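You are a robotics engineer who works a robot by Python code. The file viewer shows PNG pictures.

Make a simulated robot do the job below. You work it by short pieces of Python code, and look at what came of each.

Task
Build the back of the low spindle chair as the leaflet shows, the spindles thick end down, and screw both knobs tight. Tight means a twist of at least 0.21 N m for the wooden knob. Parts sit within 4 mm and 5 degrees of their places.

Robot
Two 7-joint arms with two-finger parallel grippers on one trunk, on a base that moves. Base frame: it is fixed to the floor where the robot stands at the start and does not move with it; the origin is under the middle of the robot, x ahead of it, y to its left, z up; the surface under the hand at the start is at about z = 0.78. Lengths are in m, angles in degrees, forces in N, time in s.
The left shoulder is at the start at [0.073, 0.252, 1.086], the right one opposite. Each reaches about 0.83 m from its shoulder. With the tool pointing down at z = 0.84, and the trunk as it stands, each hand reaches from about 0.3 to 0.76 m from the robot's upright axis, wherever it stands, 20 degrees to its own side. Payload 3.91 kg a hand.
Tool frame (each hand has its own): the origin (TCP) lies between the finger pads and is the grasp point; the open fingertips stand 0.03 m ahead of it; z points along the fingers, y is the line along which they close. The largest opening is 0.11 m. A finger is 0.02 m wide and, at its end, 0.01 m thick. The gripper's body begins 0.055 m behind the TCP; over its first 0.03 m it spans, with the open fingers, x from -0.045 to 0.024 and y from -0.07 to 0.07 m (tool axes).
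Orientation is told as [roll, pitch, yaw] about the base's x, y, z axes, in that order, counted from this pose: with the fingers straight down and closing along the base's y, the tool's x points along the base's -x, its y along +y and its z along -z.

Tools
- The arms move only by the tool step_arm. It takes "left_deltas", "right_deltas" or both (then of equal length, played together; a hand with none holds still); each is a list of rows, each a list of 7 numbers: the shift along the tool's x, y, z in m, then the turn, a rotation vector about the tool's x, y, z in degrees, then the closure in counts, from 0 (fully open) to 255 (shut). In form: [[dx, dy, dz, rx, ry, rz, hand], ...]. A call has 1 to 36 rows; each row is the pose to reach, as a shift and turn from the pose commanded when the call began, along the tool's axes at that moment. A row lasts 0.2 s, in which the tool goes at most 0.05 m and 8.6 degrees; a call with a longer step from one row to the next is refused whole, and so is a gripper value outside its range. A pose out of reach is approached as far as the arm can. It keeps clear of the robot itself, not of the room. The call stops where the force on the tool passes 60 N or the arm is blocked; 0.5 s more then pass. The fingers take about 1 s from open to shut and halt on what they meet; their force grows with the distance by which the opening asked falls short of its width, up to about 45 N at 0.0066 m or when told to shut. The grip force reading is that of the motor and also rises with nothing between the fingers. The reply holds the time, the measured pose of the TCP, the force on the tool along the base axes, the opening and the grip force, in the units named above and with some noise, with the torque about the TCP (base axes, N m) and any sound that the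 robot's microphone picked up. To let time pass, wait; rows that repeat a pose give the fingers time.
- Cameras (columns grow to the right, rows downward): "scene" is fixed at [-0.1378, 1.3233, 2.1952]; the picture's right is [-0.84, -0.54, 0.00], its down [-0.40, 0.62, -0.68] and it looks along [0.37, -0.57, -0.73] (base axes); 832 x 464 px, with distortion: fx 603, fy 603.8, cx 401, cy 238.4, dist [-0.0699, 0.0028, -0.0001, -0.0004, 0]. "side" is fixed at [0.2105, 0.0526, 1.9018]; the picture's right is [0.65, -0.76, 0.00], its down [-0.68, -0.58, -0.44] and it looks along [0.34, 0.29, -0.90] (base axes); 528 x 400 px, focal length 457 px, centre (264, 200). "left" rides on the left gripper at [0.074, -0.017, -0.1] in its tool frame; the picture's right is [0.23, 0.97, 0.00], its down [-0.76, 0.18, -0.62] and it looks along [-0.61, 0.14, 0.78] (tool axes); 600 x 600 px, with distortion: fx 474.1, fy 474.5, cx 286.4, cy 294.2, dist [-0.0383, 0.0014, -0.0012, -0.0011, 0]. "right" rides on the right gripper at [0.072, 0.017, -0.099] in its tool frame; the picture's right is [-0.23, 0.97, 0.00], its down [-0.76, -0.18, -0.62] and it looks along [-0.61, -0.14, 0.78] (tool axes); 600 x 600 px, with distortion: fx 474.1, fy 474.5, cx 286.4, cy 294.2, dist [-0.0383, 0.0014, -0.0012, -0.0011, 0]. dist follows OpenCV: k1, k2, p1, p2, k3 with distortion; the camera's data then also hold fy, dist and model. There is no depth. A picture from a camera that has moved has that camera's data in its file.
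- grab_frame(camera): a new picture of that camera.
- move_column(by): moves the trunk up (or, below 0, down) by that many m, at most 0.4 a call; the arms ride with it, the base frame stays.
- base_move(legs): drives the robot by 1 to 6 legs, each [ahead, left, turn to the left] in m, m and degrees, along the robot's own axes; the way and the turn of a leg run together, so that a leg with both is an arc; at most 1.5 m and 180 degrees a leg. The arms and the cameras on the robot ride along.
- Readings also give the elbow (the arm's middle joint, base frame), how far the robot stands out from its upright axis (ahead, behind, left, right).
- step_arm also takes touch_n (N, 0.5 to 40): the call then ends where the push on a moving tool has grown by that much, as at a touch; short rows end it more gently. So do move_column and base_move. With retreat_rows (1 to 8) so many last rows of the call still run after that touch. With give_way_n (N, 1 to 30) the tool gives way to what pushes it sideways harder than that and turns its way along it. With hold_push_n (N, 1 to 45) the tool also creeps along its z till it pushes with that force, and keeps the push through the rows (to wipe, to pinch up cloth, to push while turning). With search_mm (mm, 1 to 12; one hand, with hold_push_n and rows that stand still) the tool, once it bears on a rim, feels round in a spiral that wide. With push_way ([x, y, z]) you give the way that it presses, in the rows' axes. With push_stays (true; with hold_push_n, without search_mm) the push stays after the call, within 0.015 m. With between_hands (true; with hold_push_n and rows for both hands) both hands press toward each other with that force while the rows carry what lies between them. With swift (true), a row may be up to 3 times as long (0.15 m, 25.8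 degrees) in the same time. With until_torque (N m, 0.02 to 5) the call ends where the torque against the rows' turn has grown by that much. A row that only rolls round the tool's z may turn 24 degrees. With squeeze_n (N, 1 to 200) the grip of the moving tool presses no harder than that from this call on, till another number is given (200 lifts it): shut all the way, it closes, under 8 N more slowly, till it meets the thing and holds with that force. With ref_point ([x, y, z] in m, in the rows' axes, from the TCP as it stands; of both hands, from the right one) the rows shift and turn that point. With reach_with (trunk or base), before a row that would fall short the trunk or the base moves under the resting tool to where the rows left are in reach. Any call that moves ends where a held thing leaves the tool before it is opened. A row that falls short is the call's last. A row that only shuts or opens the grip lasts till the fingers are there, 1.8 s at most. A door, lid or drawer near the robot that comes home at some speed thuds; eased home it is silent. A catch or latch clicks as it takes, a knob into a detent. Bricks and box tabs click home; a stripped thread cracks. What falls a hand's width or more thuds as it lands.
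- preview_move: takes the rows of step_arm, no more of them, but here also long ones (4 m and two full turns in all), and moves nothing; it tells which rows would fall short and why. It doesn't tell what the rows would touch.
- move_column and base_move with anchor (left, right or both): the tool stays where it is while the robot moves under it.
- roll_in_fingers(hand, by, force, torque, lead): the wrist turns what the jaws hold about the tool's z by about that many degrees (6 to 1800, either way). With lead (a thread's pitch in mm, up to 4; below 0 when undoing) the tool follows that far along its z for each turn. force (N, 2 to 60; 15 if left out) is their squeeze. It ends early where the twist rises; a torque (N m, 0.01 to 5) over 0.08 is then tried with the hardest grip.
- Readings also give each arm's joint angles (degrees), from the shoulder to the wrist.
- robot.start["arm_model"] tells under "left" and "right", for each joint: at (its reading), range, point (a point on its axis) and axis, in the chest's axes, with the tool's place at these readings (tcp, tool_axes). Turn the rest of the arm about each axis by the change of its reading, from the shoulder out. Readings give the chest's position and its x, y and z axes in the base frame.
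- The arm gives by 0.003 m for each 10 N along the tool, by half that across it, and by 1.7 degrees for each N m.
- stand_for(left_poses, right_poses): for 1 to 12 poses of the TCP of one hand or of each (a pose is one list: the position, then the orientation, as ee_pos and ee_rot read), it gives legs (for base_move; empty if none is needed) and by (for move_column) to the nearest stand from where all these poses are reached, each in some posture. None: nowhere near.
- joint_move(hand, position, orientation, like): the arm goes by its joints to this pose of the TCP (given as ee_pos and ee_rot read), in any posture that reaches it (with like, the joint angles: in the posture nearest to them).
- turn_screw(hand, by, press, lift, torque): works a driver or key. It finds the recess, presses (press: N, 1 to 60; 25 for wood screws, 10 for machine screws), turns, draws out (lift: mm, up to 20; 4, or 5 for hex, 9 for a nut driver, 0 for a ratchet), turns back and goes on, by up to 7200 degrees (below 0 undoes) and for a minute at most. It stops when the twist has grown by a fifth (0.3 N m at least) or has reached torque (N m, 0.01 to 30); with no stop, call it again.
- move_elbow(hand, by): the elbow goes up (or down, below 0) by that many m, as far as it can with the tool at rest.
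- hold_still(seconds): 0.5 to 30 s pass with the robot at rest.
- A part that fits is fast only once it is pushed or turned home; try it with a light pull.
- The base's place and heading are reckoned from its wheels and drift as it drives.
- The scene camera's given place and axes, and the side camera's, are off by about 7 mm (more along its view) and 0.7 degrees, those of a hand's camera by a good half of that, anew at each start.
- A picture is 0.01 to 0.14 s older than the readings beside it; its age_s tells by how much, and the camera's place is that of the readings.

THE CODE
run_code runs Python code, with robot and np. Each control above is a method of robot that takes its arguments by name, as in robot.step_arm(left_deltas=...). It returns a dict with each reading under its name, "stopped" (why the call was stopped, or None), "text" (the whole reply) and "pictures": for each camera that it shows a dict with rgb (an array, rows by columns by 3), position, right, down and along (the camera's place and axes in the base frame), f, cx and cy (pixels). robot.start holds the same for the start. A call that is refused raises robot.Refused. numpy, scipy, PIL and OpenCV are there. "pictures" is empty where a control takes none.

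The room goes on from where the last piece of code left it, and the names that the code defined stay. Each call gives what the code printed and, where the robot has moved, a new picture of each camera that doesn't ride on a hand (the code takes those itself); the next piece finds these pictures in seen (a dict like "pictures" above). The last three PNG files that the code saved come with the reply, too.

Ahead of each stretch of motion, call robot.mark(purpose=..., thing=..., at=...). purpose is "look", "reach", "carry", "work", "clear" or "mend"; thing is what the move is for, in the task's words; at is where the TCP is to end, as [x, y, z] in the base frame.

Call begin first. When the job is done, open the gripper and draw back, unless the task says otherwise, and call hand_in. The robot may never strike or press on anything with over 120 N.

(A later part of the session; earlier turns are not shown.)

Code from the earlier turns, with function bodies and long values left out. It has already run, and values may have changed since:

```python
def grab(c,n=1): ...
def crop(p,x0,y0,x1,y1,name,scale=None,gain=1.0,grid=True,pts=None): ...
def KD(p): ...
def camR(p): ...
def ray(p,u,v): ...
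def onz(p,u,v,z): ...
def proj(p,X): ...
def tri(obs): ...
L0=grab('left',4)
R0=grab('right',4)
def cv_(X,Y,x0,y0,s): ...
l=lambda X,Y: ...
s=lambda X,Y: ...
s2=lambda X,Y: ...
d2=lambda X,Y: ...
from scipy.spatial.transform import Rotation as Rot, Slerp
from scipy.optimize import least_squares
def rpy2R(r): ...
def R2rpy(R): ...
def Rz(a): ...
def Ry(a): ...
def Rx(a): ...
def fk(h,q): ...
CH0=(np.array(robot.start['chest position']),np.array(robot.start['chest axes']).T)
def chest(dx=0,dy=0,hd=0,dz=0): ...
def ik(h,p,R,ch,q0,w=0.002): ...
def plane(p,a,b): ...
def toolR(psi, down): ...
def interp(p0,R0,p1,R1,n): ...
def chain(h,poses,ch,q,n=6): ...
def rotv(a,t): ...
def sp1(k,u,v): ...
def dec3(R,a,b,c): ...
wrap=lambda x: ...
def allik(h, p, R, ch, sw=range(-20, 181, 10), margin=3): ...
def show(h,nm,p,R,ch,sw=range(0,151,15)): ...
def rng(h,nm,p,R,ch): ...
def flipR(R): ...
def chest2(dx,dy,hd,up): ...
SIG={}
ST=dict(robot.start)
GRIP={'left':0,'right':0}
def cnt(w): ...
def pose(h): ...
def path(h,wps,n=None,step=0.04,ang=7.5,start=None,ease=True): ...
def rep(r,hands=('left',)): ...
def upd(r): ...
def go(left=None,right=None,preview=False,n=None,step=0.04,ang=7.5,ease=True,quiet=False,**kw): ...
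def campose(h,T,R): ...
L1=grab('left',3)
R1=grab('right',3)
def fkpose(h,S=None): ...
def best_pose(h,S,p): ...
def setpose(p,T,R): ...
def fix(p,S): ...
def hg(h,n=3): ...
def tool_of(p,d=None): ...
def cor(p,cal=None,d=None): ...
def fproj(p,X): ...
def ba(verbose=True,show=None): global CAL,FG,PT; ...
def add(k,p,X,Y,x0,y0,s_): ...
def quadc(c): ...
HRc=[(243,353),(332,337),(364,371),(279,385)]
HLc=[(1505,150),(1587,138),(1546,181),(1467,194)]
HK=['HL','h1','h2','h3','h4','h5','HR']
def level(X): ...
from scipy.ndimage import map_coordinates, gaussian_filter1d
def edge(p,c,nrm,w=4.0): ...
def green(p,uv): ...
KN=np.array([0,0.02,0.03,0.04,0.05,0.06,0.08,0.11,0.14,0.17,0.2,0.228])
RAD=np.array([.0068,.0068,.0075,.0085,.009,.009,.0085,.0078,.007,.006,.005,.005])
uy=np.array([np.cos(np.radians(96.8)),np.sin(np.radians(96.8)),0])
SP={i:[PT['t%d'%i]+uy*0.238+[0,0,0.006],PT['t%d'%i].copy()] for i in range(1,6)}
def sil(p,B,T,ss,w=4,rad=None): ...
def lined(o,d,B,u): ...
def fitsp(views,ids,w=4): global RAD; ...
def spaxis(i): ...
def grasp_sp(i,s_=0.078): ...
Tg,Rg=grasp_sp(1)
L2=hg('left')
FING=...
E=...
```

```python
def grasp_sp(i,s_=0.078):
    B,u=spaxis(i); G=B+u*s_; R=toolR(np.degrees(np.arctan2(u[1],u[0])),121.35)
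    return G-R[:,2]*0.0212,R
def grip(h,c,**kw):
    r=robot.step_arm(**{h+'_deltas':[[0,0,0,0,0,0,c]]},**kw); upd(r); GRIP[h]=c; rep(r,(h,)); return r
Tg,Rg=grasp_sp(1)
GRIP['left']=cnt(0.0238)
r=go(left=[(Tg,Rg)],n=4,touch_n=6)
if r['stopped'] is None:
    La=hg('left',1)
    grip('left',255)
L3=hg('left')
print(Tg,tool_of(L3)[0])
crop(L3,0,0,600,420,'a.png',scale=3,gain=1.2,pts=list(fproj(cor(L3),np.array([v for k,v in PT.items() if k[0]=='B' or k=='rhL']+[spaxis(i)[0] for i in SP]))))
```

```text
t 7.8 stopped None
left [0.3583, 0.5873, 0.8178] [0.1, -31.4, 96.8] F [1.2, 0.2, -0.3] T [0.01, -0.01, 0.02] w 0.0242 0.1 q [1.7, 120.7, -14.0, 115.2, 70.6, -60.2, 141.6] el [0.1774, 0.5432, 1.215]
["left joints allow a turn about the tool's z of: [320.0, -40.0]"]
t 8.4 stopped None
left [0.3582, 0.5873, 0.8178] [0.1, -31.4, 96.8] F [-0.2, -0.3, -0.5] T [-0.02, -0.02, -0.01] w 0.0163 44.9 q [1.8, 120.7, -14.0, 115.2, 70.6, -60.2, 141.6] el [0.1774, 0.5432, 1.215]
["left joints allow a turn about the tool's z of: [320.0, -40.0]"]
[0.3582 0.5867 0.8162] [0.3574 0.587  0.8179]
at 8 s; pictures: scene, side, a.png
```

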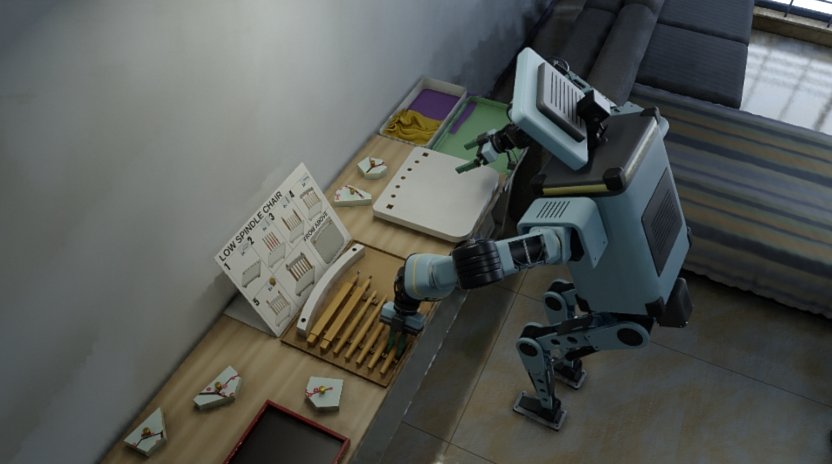

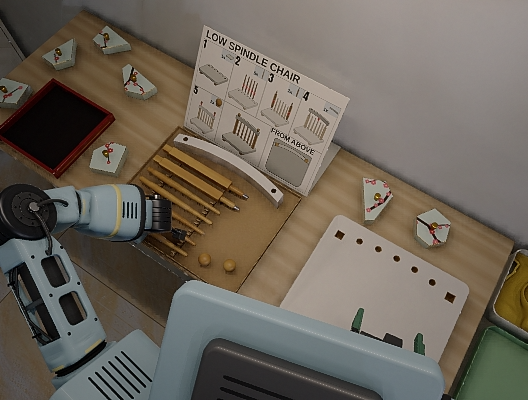

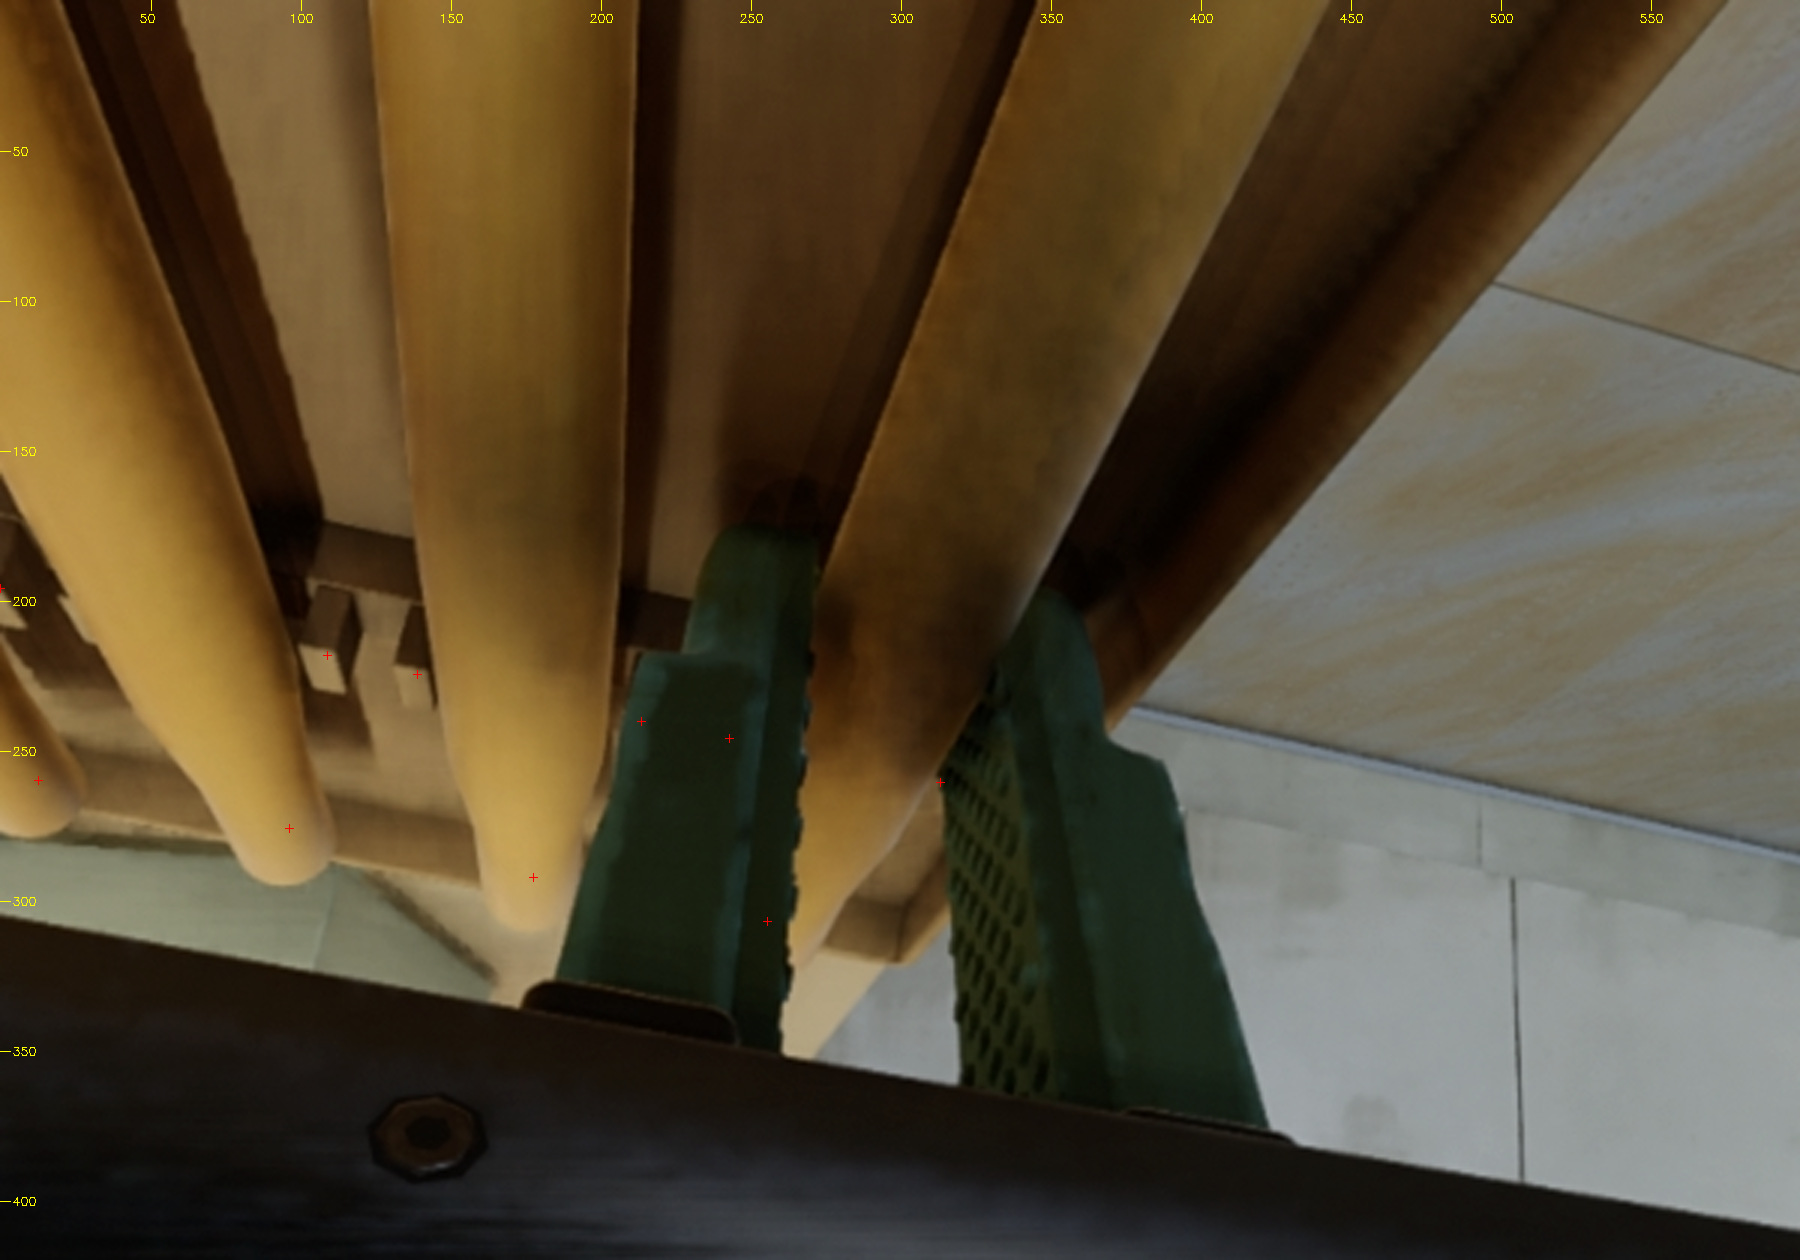

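```python
for p,c in ((L0,(0.3582,0.4784,1.0321)),(L1,(0.3718,0.4893,0.9744)),(L2,(0.3625,0.5586,0.8645)),(L3,(0.358,0.5873,0.8172))):
    print(p['T'],c,R2rpy(p['R'])); setpose(p,0.3*p['T']+0.7*np.array(c),p['R'])
CMD={'left':[np.array([0.358,0.5873,0.8172]),L3['R'].copy(),4],'right':[R1['T'].copy(),R1['R'].copy(),2]}
def pose(h): return CMD[h][0].copy(),CMD[h][1].copy()
def meas(h,S=None):
    S=S or ST; a=(np.array(S[h+'_ee_pos']),rpy2R(S[h+'_ee_rot'])); b=fkpose(h,S)
    return 0.7*a[0]+0.3*b[0],Rot.from_matrix([a[1],b[1]]).mean([.7,.3]).as_matrix()
def sync(h,row=None,hard=False):
    T,R,n=CMD[h]; m=meas(h)
    if row is not None: T=T+R@np.array(row[:3]); R=R@Rot.from_rotvec(np.radians(row[3:6])).as_matrix()
    e=m[0]-T; er=Rot.from_matrix(m[1]@R.T).as_rotvec()
    if hard or np.linalg.norm(e)>0.004 or np.degrees(np.linalg.norm(er))>1.0:
        if not hard: print('  !! off the aim by',np.round(e*1000,1),np.round(np.degrees(er),2))
        CMD[h]=[m[0],m[1],1]; return
    if np.linalg.norm(ST[h+'_wrist_force'])>4: CMD[h]=[T,R,n]; print('  loaded, off by',np.round(e*1000,1)); return
    k=1/(n+1); CMD[h]=[T+k*e,Rot.from_rotvec(k*er).as_matrix()@R,min(n+1,8)]; print('  read-aim',np.round(e*1000,1),np.round(np.degrees(er),2))
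def go(left=None,right=None,preview=False,n=None,step=0.04,ang=7.5,ease=True,quiet=False,**kw):
    a={}
    W={'left':left,'right':right}; hs=[h for h in W if W[h]]
    N=max(len(path(h,W[h],n,step,ang,ease=ease)) for h in hs)
    for h in hs: a[h+'_deltas']=path(h,W[h],N,step,ang,ease=ease)
    assert len({len(v) for v in a.values()})==1
    if preview:
        r=robot.preview_move(**a); print(N,'rows:',r['text']); return r
    r=robot.step_arm(**a,**kw); upd(r)
    if not quiet: rep(r,hs)
    for h in hs:
        GRIP[h]=a[h+'_deltas'][-1][6]; sync(h,a[h+'_deltas'][-1],hard=r['stopped'] is not None or 'hold_push_n' in kw or 'give_way_n' in kw)
    return r
def hg(h,n=3):
    p=fix(grab(h,n),ST); T,R,k=CMD[h]; w=0.75 if k>1 else 0.3
    setpose(p,w*T+(1-w)*p['T'],Rot.from_matrix([R,p['R']]).mean([w,1-w]).as_matrix()); return p
add('B5',L3,322,668,0,0,3); add('rim',L3,897,960,0,0,3); add('flo',L3,905,905,0,0,3)
ba(verbose=False,show=['t1','kA','kB','p1','p2','rhR','rhL','A1','B1','rim','flo','barTop','barBot']+HK)
for w in (4,3): E=fitsp([L0,L1,L2],[1,2,3,4,5],w)
def inhand(i,p):
    B,u=spaxis(i); T,R=tool_of(p); return R.T@(B-T),R.T@u
HB,HU=inhand(1,L3); print(HB,HU)
# check by the outline in the hand camera
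T,R=tool_of(L3); pts=sil(L3,T+R@HB,T+R@(HB+HU*0.24),np.arange(0.1,0.16,0.005),6)
print([round(1000*(lined(*ray(cor(L3),*e),T+R@HB,R@HU)[0]*sg-np.interp(s_,KN,RAD)),2) for _,e,sg,s_ in pts])
```

```text
[0.3581 0.4793 1.0324] (0.3582, 0.4784, 1.0321) [-0.0902 -0.0195 -0.0388]
[0.3715 0.4891 0.9741] (0.3718, 0.4893, 0.9744) [ 0.0345  0.0811 97.1553]
[0.362  0.5576 0.8638] (0.3625, 0.5586, 0.8645) [  0.1279 -31.3894  96.7946]
[0.3574 0.587  0.8179] (0.358, 0.5873, 0.8172) [  0.0762 -31.4133  96.799 ]
left [-1.8  4.2 -0.5] [ 0.28 -0.09 -0.7 ] sd [0.4 0.8 0.8] [0.12 0.12 0.12]
right [  1.5   0.4 -10.5] [-0.08  0.09 -0.46] sd [0.8 0.8 0.9] [0.24 0.25 0.13]
scene [-0.8  1.3 -1.3] [ 0.02 -0.01  0.14] sd [6.1 5.6 5.2] [0.17 0.19 0.25]
side [3.8 4.1 8. ] [-0.42  0.2   0.05] sd [5.9 6.1 3. ] [0.3  0.28 0.19]
finger [-0.0005  0.0008  0.0001] pose corr [[0.0, 0.2, -0.2], [-0.0, -0.0, 0.1], [0.1, 0.1, 0.2], [0.1, -0.2, 0.1], [-0.2, 0.0, -0.1], [0.0, 0.0, -0.0]]
kA [0.396  0.3953 0.8035] [1.  0.8 2.5]
kB [0.4245 0.3376 0.8035] [1.1 1.  2.5]
t1 [0.3769 0.4373 0.7956] [0.8 0.7 2.3]
p1 [0.5552 0.4196 0.8025] [1.8 0.9 2.6]
p2 [0.5968 0.4247 0.802 ] [1.9 1.  2.5]
rhR [0.6443 0.3787 0.8295] [1.6 1.2 2.3]
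rhL [0.6105 0.666  0.8295] [1.6 1.5 2.3]
HL [0.6521 0.1728 0.8382] [1.6 1.1 1.5]
h1 [0.6696 0.1254 0.8382] [1.7 1.  1.5]
h2 [0.6823 0.0788 0.8382] [1.8 1.  1.5]
h3 [0.6908 0.0315 0.8382] [2.  1.  1.5]
h4 [ 0.6955 -0.0162  0.8382] [2.1 1.  1.5]
h5 [ 0.6957 -0.0648  0.8382] [2.3 1.1 1.5]
HR [ 0.6913 -0.1151  0.8382] [2.4 1.3 1.5]
A1 [0.3596 0.4705 0.7991] [0.4 0.4 0.9]
B1 [0.342  0.6192 0.7992] [0.4 0.7 0.9]
rim [0.3208 0.6943 0.7947] [0.8 2.  1.3]
flo [0.3209 0.695  0.7847] [1.2 3.  1.8]
barTop [0.3347 0.6131 0.7913] [0.7 1.6 1.5]
barBot [0.3344 0.6145 0.7829] [0.7 1.6 1.6]
med 0.13547328846743623 dia [13.9 13.8 14.5 16.6 18.6 18.  18.3 16.7 14.5 12.6 10.5  9. ]
1 [array([0.3483, 0.6736, 0.8012]), array([0.3761, 0.4373, 0.7959])] yaw 96.72 rise 1.28
2 [array([0.3831, 0.6783, 0.8011]), array([0.4107, 0.4419, 0.7958])] yaw 96.66 rise 1.28
3 [array([0.4179, 0.6817, 0.8011]), array([0.4457, 0.4454, 0.7958])] yaw 96.72 rise 1.28
4 [array([0.4525, 0.686 , 0.8011]), array([0.4804, 0.4496, 0.7958])] yaw 96.74 rise 1.28
5 [array([0.4872, 0.6896, 0.8012]), array([0.5151, 0.4532, 0.7959])] yaw 96.75 rise 1.28
med 0.14466445898749436 dia [13.9 13.8 14.4 16.6 18.4 18.  18.3 16.7 14.6 12.5 10.6  8.9]
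1 [array([0.3483, 0.6736, 0.8013]), array([0.3761, 0.4373, 0.7957])] yaw 96.72 rise 1.34
2 [array([0.383 , 0.6783, 0.8013]), array([0.4108, 0.4419, 0.7957])] yaw 96.71 rise 1.34
3 [array([0.4178, 0.6817, 0.8012]), array([0.4457, 0.4454, 0.7956])] yaw 96.74 rise 1.34
4 [array([0.4524, 0.686 , 0.8013]), array([0.4805, 0.4496, 0.7957])] yaw 96.78 rise 1.34
5 [array([0.4871, 0.6896, 0.8013]), array([0.5152, 0.4532, 0.7957])] yaw 96.79 rise 1.34
[-0.0671 -0.0011  0.0597] [ 0.8655  0.0021 -0.501 ]
[np.float64(-0.62), np.float64(0.7), np.float64(-0.66), np.float64(0.68), np.float64(-0.63), np.float64(0.65), np.float64(-0.61), np.float64(0.63), np.float64(-0.53), np.float64(0.6), np.float64(-0.5), np.float64(0.58), np.float64(-0.43), np.float64(0.55), np.float64(-0.41), np.float64(0.53), np.float64(-0.35), np.float64(0.46), np.float64(-0.29), np.float64(0.48), np.float64(0.45)]
at 8 s; pictures: none, as the robot has not moved
```

```python
HB=np.array([-0.0671,0,0.0597]); HU=np.array([0.8655,0,-0.501]); HU/=np.linalg.norm(HU)
def upR(psi,HU_):
    R=toolR(psi,30); v=R@HU_; ax=np.cross(v,[0,0,1]); return Rot.from_rotvec(ax/max(np.linalg.norm(ax),1e-9)*np.arcsin(np.linalg.norm(ax))).as_matrix()@R
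def over(k,hgt,psi=-72,dxy=(0,0)):
    R=upR(psi,HU); return PT[k]+[dxy[0],dxy[1],hgt]-R@HB,R
T,R=pose('left')
W=[(T+[0,0,0.04],R),([0.45,0.49,0.95],toolR(-80,80)),([0.60,0.27,0.985],upR(-72,HU))]
go(left=W+[over('h5',0.02)],preview=True)
print(over('h5',0.02)[0])
pv=cor(campose('left',np.array(W[-1][0]),W[-1][1])) if False else None
```

```text
27 rows: every row is in reach
[ 0.6901 -0.0477  0.9462]
at 8 s; pictures: scene, side
```

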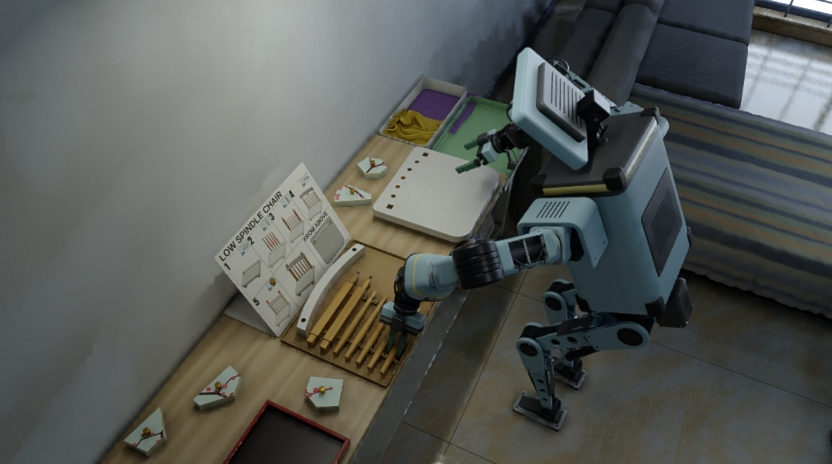

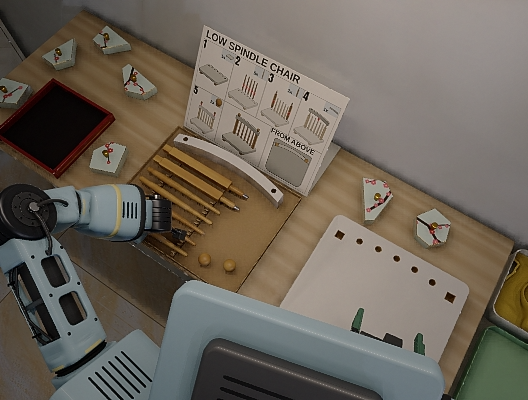

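```python
def vcam(h,T,R):
    p=dict(L0 if h=='left' else R0); setpose(p,np.array(T,float),R); p['d']=np.zeros(6); return cor(p)
Wm=([0.575,0.235,0.985],upR(-76,HU))
print(fproj(vcam('left',*Wm),np.array([PT[k] for k in HK])).round())
robot.mark(purpose='carry',thing='first spindle to the rightmost round hole',at=list(over('h5',-0.02)[0]))
r=go(left=[(T+[0,0,0.04],R),([0.44,0.48,0.95],toolR(-80,80)),Wm])
L4=hg('left')
crop(L4,0,0,600,420,'a.png',scale=3,gain=1.0,pts=list(fproj(cor(L4),np.array([PT[k] for k in HK]))))
```

```text
[[160. 227.]
 [169. 157.]
 [183.  99.]
 [202.  50.]
 [223.   8.]
 [248. -28.]
 [276. -59.]]
t 12.3 stopped None
left [0.5735, 0.2356, 0.9861] [-0.2, 60.2, 103.6] F [-0.2, -0.4, -0.1] T [-0.02, 0.0, -0.02] w 0.0163 44.6 q [-41.7, 120.2, 65.0, 93.5, 156.3, -46.5, 105.3] el [0.2604, 0.5262, 1.1307]
["left joints allow a turn about the tool's z of: [290.0, -70.0]"]
  read-aim [-2.1  0.2  1.1] [-0.19 -0.16 -0.27]
at 12 s; pictures: scene, side, a.png
```

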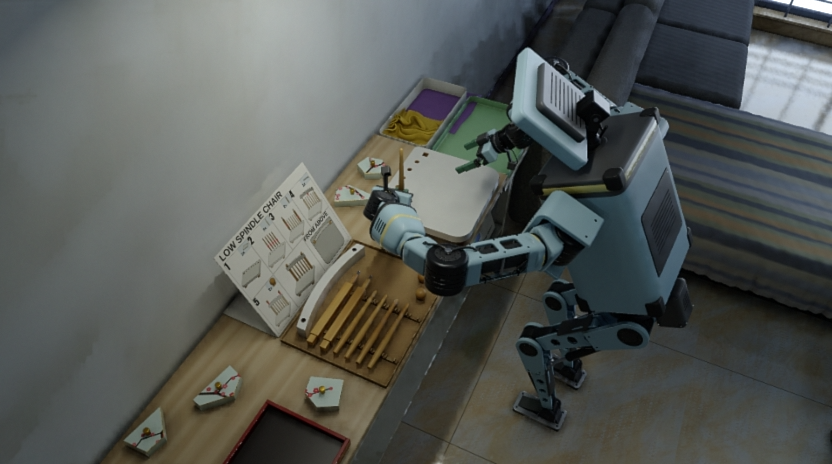

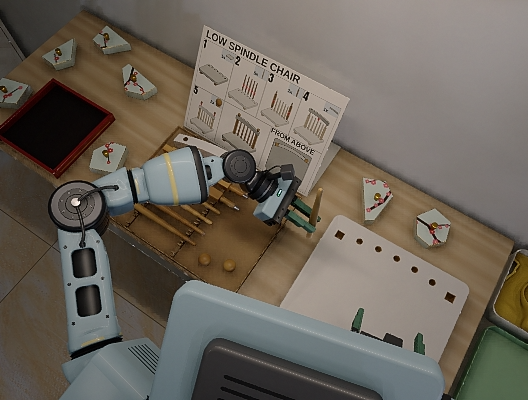

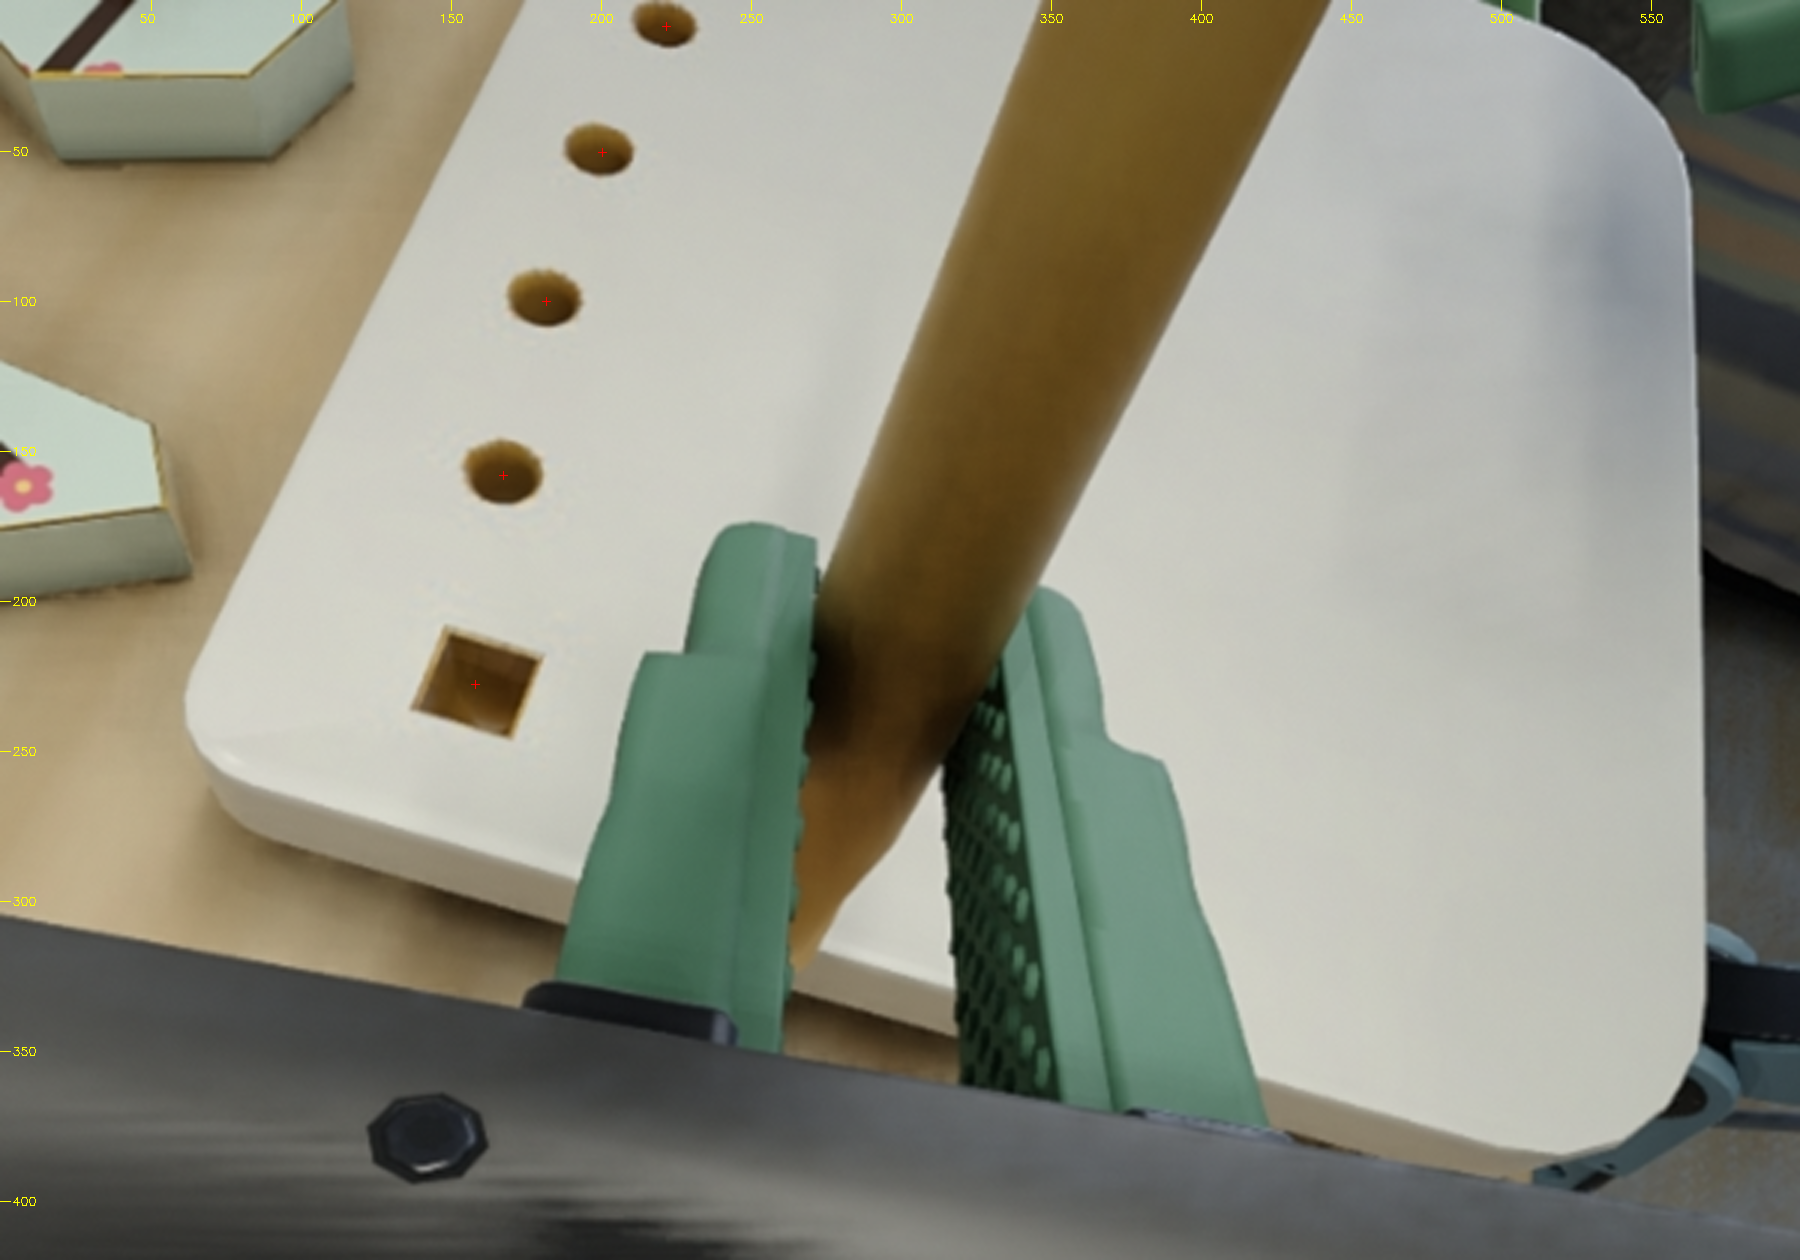

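```python
HLc4=[(444,624),(546,656),(513,741),(409,709)]
for k,a in [('h4',(664,23)),('h3',(599,149)),('h2',(544,297)),('h1',(503,472)),('HL',quadc(HLc4))]: add(k,L4,*a,0,0,3)
ba(verbose=False,show=HK+['B1','rhR','rhL'])
zs=PT['h3'][2]
for p,cs in ((L4,HLc4),(R1,HLc),(R1,HRc)):
    c=np.array([onz(cor(p),*cv_(*x,0,0,3),zs) for x in cs]); e=np.roll(c,-1,0)-c
    print(c.mean(0),np.linalg.norm(e,axis=1),np.degrees(np.arctan2(e[:,1],e[:,0])).round(1))
print('dia',np.linalg.norm(onz(cor(L4),*cv_(463,470,0,0,3),zs)-onz(cor(L4),*cv_(544,474,0,0,3),zs)))
d=PT['HL']-PT['HR']; print(np.linalg.norm(d),np.degrees(np.arctan2(d[1],d[0])),np.linalg.norm(PT['rhL']-PT['rhR']))
go(left=[over('h5',0.012)],preview=True)
for psi in (-72,-60): show('left',psi,*over('h5',0.012,psi),CH0,range(30,141,10))
```

```text
left [-1.9  4.3 -0.7] [ 0.26 -0.08 -0.68] sd [0.4 0.7 0.7] [0.11 0.11 0.1 ]
right [  1.4   0.3 -10.7] [-0.19  0.13 -0.48] sd [0.7 0.8 0.8] [0.21 0.21 0.12]
scene [-0.3  2.  -1.8] [ 0.05 -0.02  0.09] sd [6.1 5.6 4.9] [0.16 0.18 0.2 ]
side [3.7 3.6 7.1] [-0.44  0.2  -0.01] sd [5.8 6.  2.5] [0.3  0.28 0.12]
finger [-0.0005  0.0008 -0.0002] pose corr [[-0.1, 0.1, -0.2], [-0.0, -0.1, 0.1], [-0.0, 0.1, -0.1], [0.1, 0.0, 0.2], [0.2, -0.1, 0.1], [-0.2, 0.0, -0.1], [0.0, 0.0, 0.0]]
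rhR [0.6443 0.3788 0.8298] [1.3 1.  2.1]
rhL [0.6102 0.6662 0.8299] [1.5 1.2 2.1]
HL [0.6519 0.1725 0.8388] [0.7 0.7 1. ]
h1 [0.6697 0.1254 0.8387] [0.7 0.7 1. ]
h2 [0.6828 0.0788 0.8387] [0.8 0.7 1. ]
h3 [0.6915 0.0316 0.8387] [0.8 0.8 1. ]
h4 [ 0.6961 -0.0162  0.8387] [0.9 0.8 1. ]
h5 [ 0.6962 -0.0649  0.8387] [1.1 0.9 1. ]
HR [ 0.6919 -0.1152  0.8387] [1.2 1.  1. ]
B1 [0.342  0.6193 0.7994] [0.4 0.7 0.7]
[0.6518 0.1724 0.8387] [0.0211 0.0202 0.0209 0.0202] [-172.6   97.3    7.5  -82. ]
[0.6526 0.1728 0.8387] [0.0195 0.0195 0.0196 0.0202] [  97.9    7.2  -80.  -172.8]
[ 0.6919 -0.115   0.8387] [0.0206 0.0205 0.0207 0.0198] [  98.4    8.3  -83.3 -171.7]
dia 0.016707901186018753
0.29054782180399186 97.91677264968907 0.2893920349548286
9 rows: left hand would fall short: row 6, 7, 8, 9 (row 6: joint 2 at its end (1 is at the shoulder); short by 0.016 m and 0.0 degrees; another posture of the arm reaches the last pose; with reach_with the robot looks for a place from which the rows are in reach)
-72
     30 [ 92   1 -34  59  72 -65 137] [0.38 0.24 0.95]
     30 [  92    1  -34   59 -108   65  -43] [0.38 0.24 0.95]
     40 [ 95   5 -43  59  80 -60 138] [0.38 0.26 0.96]
     40 [  95    5  -43   59 -100   60  -42] [0.38 0.26 0.96]
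     50 [ 98   8 -52  59  88 -55 139] [0.39 0.28 0.97]
     50 [ 98   8 -52  59 -92  55 -41] [0.39 0.28 0.97]
     60 [102  11 -62  59  97 -50 139] [0.39 0.29 0.99]
     60 [102  11 -62  59 -83  50 -41] [0.39 0.29 0.99]
     70 [107  13 -71  59 106 -45 137] [0.4  0.3  1.01]
     70 [107  13 -71  59 -74  45 -43] [0.4  0.3  1.01]
     80 [111  14 -81  59 117 -40 134] [0.4  0.3  1.04]
     80 [111  14 -81  59 -63  40 -46] [0.4  0.3  1.04]
     90 [116  14 -91  59 129 -36 130] [0.4  0.3  1.06]
     90 [116  14 -91  59 -51  36 -50] [0.4  0.3  1.06]
     100 [ 121   13 -101   59  143  -33  123] [0.4  0.3  1.08]
     100 [ 121   13 -101   59  -37   33  -57] [0.4  0.3  1.08]
     110 [ 126   12 -111   59  159  -30  115] [0.4 0.3 1.1]
     110 [ 126   12 -111   59  -21   30  -65] [0.4 0.3 1.1]
     120 [ 130   10 -121   59   -4   29  -75] [0.4  0.29 1.12]
     130 [ 134    7 -130   59   14   30  -86] [0.4  0.27 1.14]
     140 [ 137    4 -139   59 -149  -32   85] [0.4  0.26 1.16]
     140 [ 137    4 -139   59   31   32  -95] [0.4  0.26 1.16]
-60
     30 [ 87   2 -35  70  57 -61 155] [0.36 0.25 0.92]
     30 [  87    2  -35   70 -123   61  -25] [0.36 0.25 0.92]
     40 [ 90   7 -44  70  64 -55 159] [0.37 0.27 0.94]
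     40 [  90    7  -44   70 -116   55  -21] [0.37 0.27 0.94]
     50 [ 95  10 -53  70  70 -50 162] [0.38 0.29 0.96]
     50 [  95   10  -53   70 -110   50  -18] [0.38 0.29 0.96]
     60 [ 99  13 -62  70  76 -44 164] [0.39 0.3  0.98]
     60 [  99   13  -62   70 -104   44  -16] [0.39 0.3  0.98]
     70 [105  15 -72  70  83 -38 166] [0.39 0.31 1.  ]
     70 [105  15 -72  70 -97  38 -14] [0.39 0.31 1.  ]
     80 [110  17 -82  70  91 -32 166] [0.4  0.32 1.03]
     80 [110  17 -82  70 -89  32 -14] [0.4  0.32 1.03]
     90 [116  17 -92  70 100 -26 165] [0.4  0.32 1.06]
     90 [116  17 -92  70 -80  26 -15] [0.4  0.32 1.06]
     100 [ 122   16 -102   70  111  -21  161] [0.4  0.32 1.09]
     100 [ 122   16 -102   70  -69   21  -19] [0.4  0.32 1.09]
     110 [ 127   15 -111   70  128  -16  152] [0.4  0.31 1.11]
     110 [ 127   15 -111   70  -52   16  -28] [0.4  0.31 1.11]
     120 [ 132   12 -121   70  156  -12  132] [0.4  0.3  1.14]
     120 [ 132   12 -121   70  -24   12  -48] [0.4  0.3  1.14]
     130 [ 137    9 -130   70   13   11  -78] [0.4  0.28 1.16]
     140 [ 141    5 -139   70 -135  -14   78] [0.39 0.26 1.18]
     140 [ 141    5 -139   70   45   14 -102] [0.39 0.26 1.18]
at 12 s; pictures: scene, side
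```

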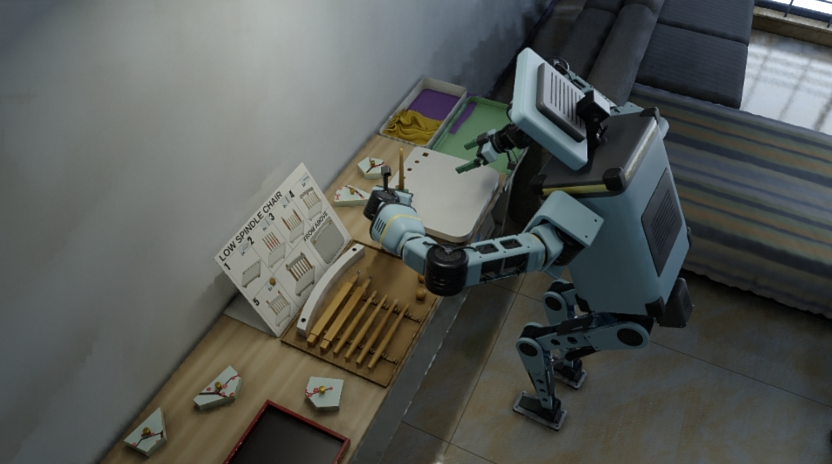

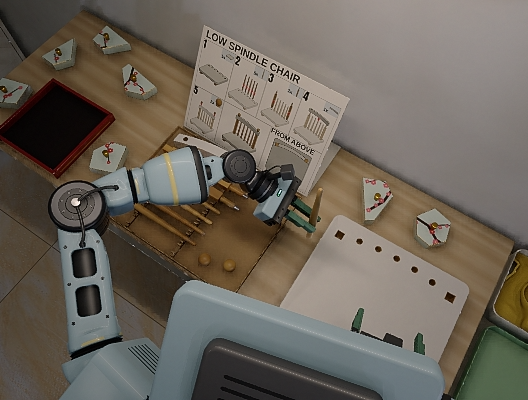

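```python
def chnow(): return np.array(ST['chest position']),np.array(ST['chest axes']).T
def sweep(h,q1,pts,n=10):
    q0=np.array(ST[h+'_joint angles']); c=chnow()
    for t in np.linspace(0,1,n+1):
        p,R,J=fk(h,q0+(q1-q0)*t); p=c[1]@p+c[0]; R=c[1]@R
        print(round(t,1),'tcp',p.round(3),[ (p+R@x).round(3).tolist() for x in pts],'wrist',(c[1]@J[5]+c[0]).round(2),'el',(c[1]@J[3]+c[0]).round(2))
for k,hg_,sw in (('h5',0.07,90),('h2',0.1,100)):
    Tt,Rt=over(k,hg_); q1=[q for s_,q,e in allik('left',Tt,Rt,chnow(),[sw]) if q[5]<0 and q[0]>0][0]; print(k,Tt,q1.round())
    sweep('left',q1,[HB,HB+HU*0.24])
```

```text
h5 [ 0.6907 -0.0477  0.9967] [121.  14. -90.  59. 128. -40. 135.]
0.0 tcp [0.572 0.234 0.986] [[0.576, 0.217, 0.898], [0.575, 0.217, 1.138]] wrist [0.53 0.39 1.08] el [0.26 0.53 1.13]
0.1 tcp [0.583 0.371 1.005] [[0.595, 0.361, 0.917], [0.587, 0.347, 1.156]] wrist [0.5  0.51 1.11] el [0.19 0.56 1.14]
0.2 tcp [0.564 0.486 1.002] [[0.579, 0.475, 0.914], [0.572, 0.471, 1.154]] wrist [0.44 0.6  1.1 ] el [0.13 0.58 1.12]
0.3 tcp [0.54  0.556 0.965] [[0.558, 0.538, 0.879], [0.55, 0.562, 1.118]] wrist [0.4  0.65 1.05] el [0.1  0.58 1.07]
0.4 tcp [0.537 0.568 0.906] [[0.556, 0.537, 0.824], [0.549, 0.601, 1.055]] wrist [0.39 0.66 0.97] el [0.09 0.58 1.01]
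0.5 tcp [0.567 0.519 0.852] [[0.583, 0.475, 0.775], [0.582, 0.577, 0.993]] wrist [0.42 0.62 0.91] el [0.12 0.56 0.96]
0.6 tcp [0.618 0.421 0.827] [[0.628, 0.367, 0.756], [0.642, 0.493, 0.96]] wrist [0.48 0.55 0.87] el [0.18 0.52 0.92]
0.7 tcp [0.668 0.293 0.842] [[0.669, 0.235, 0.773], [0.702, 0.364, 0.973]] wrist [0.56 0.44 0.88] el [0.25 0.48 0.92]
0.8 tcp [0.696 0.158 0.887] [[0.69, 0.105, 0.814], [0.737, 0.213, 1.024]] wrist [0.61 0.32 0.93] el [0.32 0.42 0.95]
0.9 tcp [0.7   0.04  0.942] [[0.694, 0.001, 0.862], [0.732, 0.063, 1.09]] wrist [0.64 0.21 1.01] el [0.38 0.37 1.01]
1.0 tcp [ 0.691 -0.048  0.997] [[0.696, -0.065, 0.909], [0.696, -0.065, 1.149]] wrist [0.64 0.11 1.09] el [0.4  0.3  1.09]
h2 [0.6772 0.096  1.0267] [ 131.   34. -102.   71.  148.  -43.  122.]
0.0 tcp [0.572 0.234 0.986] [[0.576, 0.217, 0.898], [0.575, 0.217, 1.138]] wrist [0.53 0.39 1.08] el [0.26 0.53 1.13]
0.1 tcp [0.579 0.35  1.008] [[0.59, 0.339, 0.92], [0.583, 0.325, 1.16]] wrist [0.5  0.49 1.11] el [0.2  0.55 1.15]
0.2 tcp [0.564 0.449 1.015] [[0.579, 0.437, 0.927], [0.57, 0.431, 1.167]] wrist [0.45 0.57 1.11] el [0.15 0.57 1.14]
0.3 tcp [0.545 0.512 0.997] [[0.563, 0.494, 0.91], [0.552, 0.512, 1.15]] wrist [0.41 0.62 1.08] el [0.11 0.58 1.11]
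0.4 tcp [0.541 0.53  0.96 ] [[0.56, 0.501, 0.877], [0.548, 0.553, 1.111]] wrist [0.4  0.64 1.03] el [0.1  0.58 1.06]
0.5 tcp [0.56  0.5   0.923] [[0.579, 0.459, 0.845], [0.569, 0.544, 1.069]] wrist [0.42 0.62 0.97] el [0.12 0.57 1.01]
0.6 tcp [0.597 0.43  0.906] [[0.611, 0.379, 0.832], [0.612, 0.488, 1.046]] wrist [0.47 0.57 0.94] el [0.17 0.55 0.98]
0.7 tcp [0.636 0.335 0.915] [[0.642, 0.281, 0.843], [0.658, 0.395, 1.054]] wrist [0.53 0.49 0.95] el [0.23 0.53 0.97]
0.8 tcp [0.661 0.235 0.945] [[0.661, 0.185, 0.87], [0.688, 0.282, 1.088]] wrist [0.58 0.4  0.98] el [0.29 0.49 1.  ]
0.9 tcp [0.672 0.15  0.984] [[0.671, 0.113, 0.903], [0.694, 0.17, 1.134]] wrist [0.62 0.32 1.05] el [0.34 0.45 1.06]
1.0 tcp [0.677 0.096 1.027] [[0.683, 0.079, 0.939], [0.683, 0.079, 1.179]] wrist [0.63 0.25 1.12] el [0.36 0.41 1.13]
at 12 s; pictures: none, as the robot has not moved
```

```python
Rm=upR(-76,HU)
for wp in ([0.53,0.28,0.985],[0.50,0.31,0.985],[0.47,0.33,0.985],[0.45,0.36,0.985],[0.43,0.38,0.985]):
    print(wp,end=' '); go(left=[(wp,Rm),([0.63,0.15,0.975],upR(-74,HU)),over('h5',0.012)],preview=True)
print('slow',end=' '); go(left=[over('h5',0.012)],n=25,preview=True)
```

```text
[0.53, 0.28, 0.985] 13 rows: left hand would fall short: row 10, 11, 12, 13 (row 10: joint 2 at its end (1 is at the shoulder); short by 0.03 m and 0.0 degrees; another posture of the arm reaches the last pose; with reach_with the robot looks for a place from which the rows are in reach)
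[0.5, 0.31, 0.985] 15 rows: left hand would fall short: row 12, 13, 14, 15 (row 12: joint 2 at its end (1 is at the shoulder); short by 0.026 m and 0.0 degrees; another posture of the arm reaches the last pose; with reach_with the robot looks for a place from which the rows are in reach)
[0.47, 0.33, 0.985] 19 rows: left hand would fall short: row 16, 17, 18, 19 (row 16: joint 2 at its end (1 is at the shoulder); short by 0.036 m and 0.0 degrees; another posture of the arm reaches the last pose; with reach_with the robot looks for a place from which the rows are in reach)
[0.45, 0.36, 0.985] 22 rows: left hand would fall short: row 18, 19, 20, 21, 22 (row 18: joint 2 at its end (1 is at the shoulder); short by 0.007 m and 0.0 degrees; another posture of the arm reaches the last pose; with reach_with the robot looks for a place from which the rows are in reach)
[0.43, 0.38, 0.985] 25 rows: left hand would fall short: row 21, 22, 23, 24, 25 (row 21: joint 2 at its end (1 is at the shoulder); short by 0.014 m and 0.0 degrees; another posture of the arm reaches the last pose; with reach_with the robot looks for a place from which the rows are in reach)
slow 25 rows: left hand would fall short: row 17, 18, 19, 20, 21, 22, 23, 24, 25 (row 17: joint 2 at its end (1 is at the shoulder); short by 0.011 m and 0.0 degrees; another posture of the arm reaches the last pose; with reach_with the robot looks for a place from which the rows are in reach)
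at 12 s; pictures: scene, side
```

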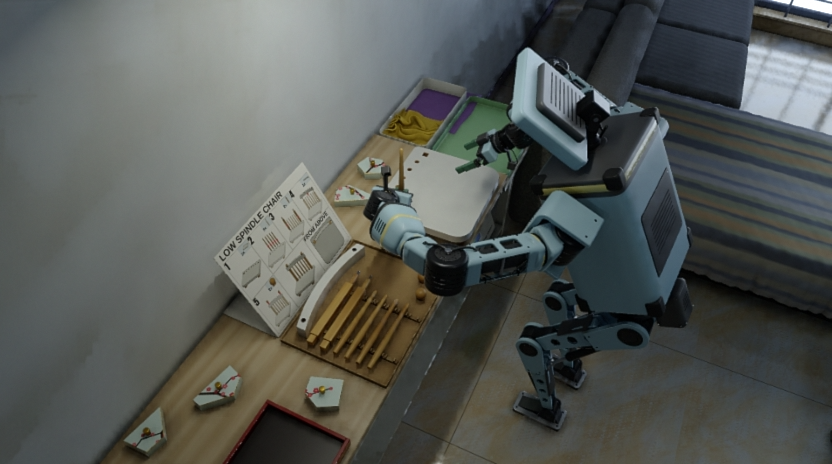

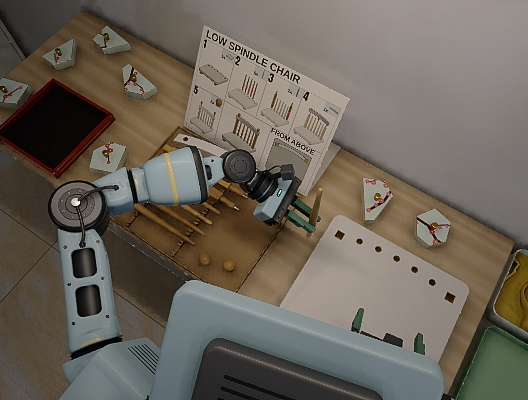

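```python
import time
def pv(h,wps,start=None,**kw):
    rows=path(h,wps,start=start,**kw)
    if len(rows)>36: rows=path(h,wps,start=start,step=0.048,ang=8.3)
    if len(rows)>36: return len(rows),'long'
    return len(rows),robot.preview_move(**{h+'_deltas':rows})['text']
rs_=np.random.RandomState(1); res=[]; t0=time.time()
for i in range(70):
    wp=np.array([rs_.uniform(0.36,0.52),rs_.uniform(0.28,0.48),rs_.uniform(0.94,1.12)]); psi=rs_.uniform(-80,-40); dn=rs_.uniform(30,60)
    n,t=pv('left',[(wp,toolR(psi,dn)),([0.63,0.15,0.975],upR(-74,HU)),over('h5',0.012)])
    res.append((n,wp.round(2),round(psi),round(dn),t[:50]))
    if time.time()-t0>100: break
print(len(res),time.time()-t0)
for x in sorted(res,key=lambda x:x[0]):
    if 'every' in x[4]: print(x)
print(sum('every' in x[4] for x in res))
```

```text
70 35.47697305679321
0
at 12 s; pictures: scene, side
```

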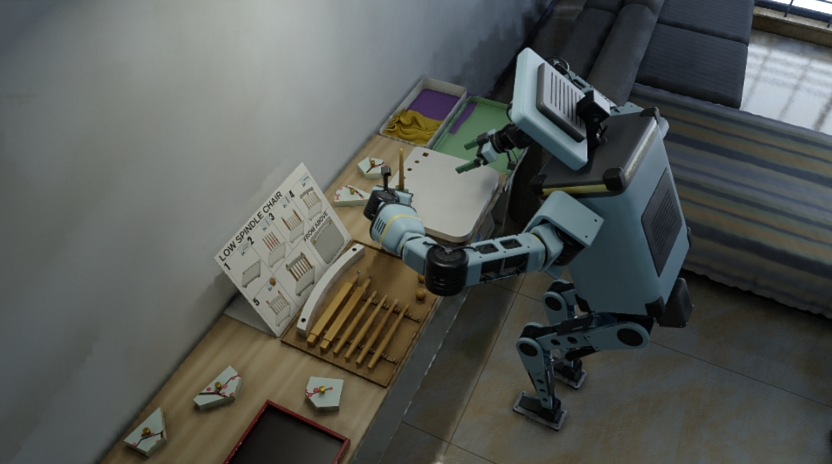

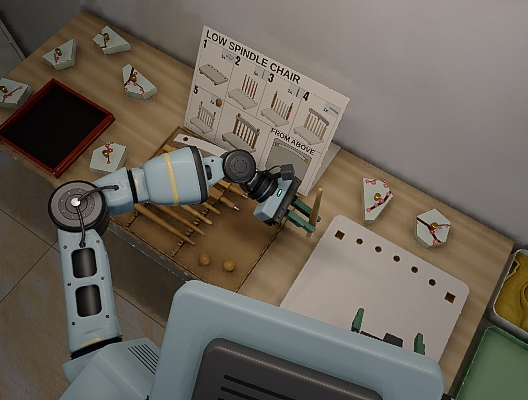

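```python
def pvl(h,wps):
    T0,R0=pose(h); rows=[list(R0.T@(np.array(p)-T0))+list(np.degrees(Rot.from_matrix(R0.T@R).as_rotvec()))+[GRIP[h]] for p,R in wps]
    return robot.preview_move(**{h+'_deltas':rows})['text']
Tp,Rp=tool_of(L3)
print(pvl('left',[([0.44,0.48,0.95],toolR(-80,80)),(Tp+[0,0,0.04],Rp),([0.45,0.49,0.95],toolR(-80,80)),([0.60,0.27,0.985],upR(-72,HU)),over('h5',0.02)]))
print(pvl('left',[([0.44,0.48,0.95],toolR(-80,80)),(Tp,Rp),(Tp+[0,0,0.04],Rp),([0.45,0.49,0.95],toolR(-80,80)),([0.60,0.27,0.985],upR(-72,HU)),over('h5',0.02)]))
for k in ['h1','h2','h3','h4','h5']:
    for psi in (-90,-72,-55): print(k,psi,pvl('left',[over(k,0.01,psi)])[:170])
```

```text
left hand would fall short: row 5 (row 5: joint 2 at its end (1 is at the shoulder); short by 0.113 m and 0.0 degrees; another posture of the arm reaches the last pose; with reach_with the robot looks for a place from which the rows are in reach)
left hand would fall short: row 6 (row 6: joint 2 at its end (1 is at the shoulder); short by 0.113 m and 0.0 degrees; another posture of the arm reaches the last pose; with reach_with the robot looks for a place from which the rows are in reach)
h1 -90 left hand would fall short: row 1 (row 1: joint 2 at its end (1 is at the shoulder); short by 0.009 m and 1.0 degrees; another posture of the arm reaches the last pose; w
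h1 -72 every row is in reach
h1 -55 every row is in reach
h2 -90 left hand would fall short: row 1 (row 1: joint 2 at its end (1 is at the shoulder); short by 0.037 m and 3.0 degrees; another posture of the arm reaches the last pose; w
h2 -72 every row is in reach
h2 -55 every row is in reach
h3 -90 left hand would fall short: row 1 (row 1: joint 2 at its end (1 is at the shoulder); short by 0.069 m and 5.0 degrees; another posture of the arm reaches the last pose; w
h3 -72 left hand would fall short: row 1 (row 1: joint 2 at its end (1 is at the shoulder); short by 0.035 m and 1.0 degrees; another posture of the arm reaches the last pose; w
h3 -55 left hand would fall short: row 1 (row 1: joint 1, 2 at its end (1 is at the shoulder); short by 0.011 m and 1.0 degrees; another posture of the arm reaches the last pose
h4 -90 left hand would fall short: row 1 (row 1: joint 2 at its end (1 is at the shoulder); short by 0.102 m and 6.0 degrees; another posture of the arm reaches the last pose; w
h4 -72 left hand would fall short: row 1 (row 1: joint 2 at its end (1 is at the shoulder); short by 0.073 m and 1.0 degrees; another posture of the arm reaches the last pose; w
h4 -55 left hand would fall short: row 1 (row 1: joint 1, 2 at its end (1 is at the shoulder); short by 0.053 m and 5.0 degrees; another posture of the arm reaches the last pose
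h5 -90 left hand would fall short: row 1 (row 1: joint 1, 2 at its end (1 is at the shoulder); short by 0.137 m and 6.0 degrees; another posture of the arm reaches the last pose
h5 -72 left hand would fall short: row 1 (row 1: joint 2 at its end (1 is at the shoulder); short by 0.111 m and 1.0 degrees; another posture of the arm reaches the last pose; w
h5 -55 left hand would fall short: row 1 (row 1: joint 2 at its end (1 is at the shoulder); short by 0.095 m and 6.0 degrees; another posture of the arm reaches the last pose; w
at 12 s; pictures: scene, side
```

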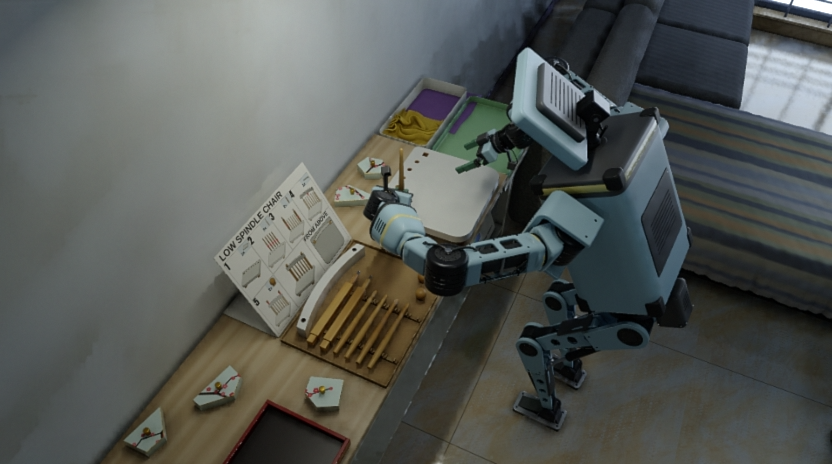

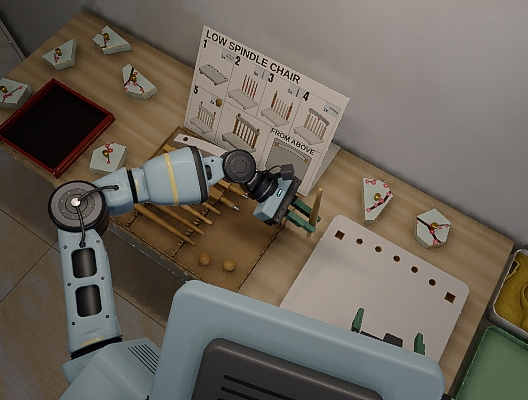

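```python
Tt,Rt=over('h5',0.065); q1=[q for s_,q,e in allik('left',Tt,Rt,chnow(),[90]) if q[5]<0 and q[0]>0][0]
robot.mark(purpose='carry',thing='first spindle to the rightmost round hole',at=list(over('h5',-0.02)[0]))
try:
    r=robot.joint_move(hand='left',position=list(Tt),orientation=list(R2rpy(Rt)),like=list(q1)); upd(r); rep(r,('left','right'))
    CMD['left']=[Tt,Rt,2]; sync('left')
except robot.Refused as e: print('refused',e)
```

```text
refused it found no way there; nothing moved
at 12 s; pictures: scene, side
```

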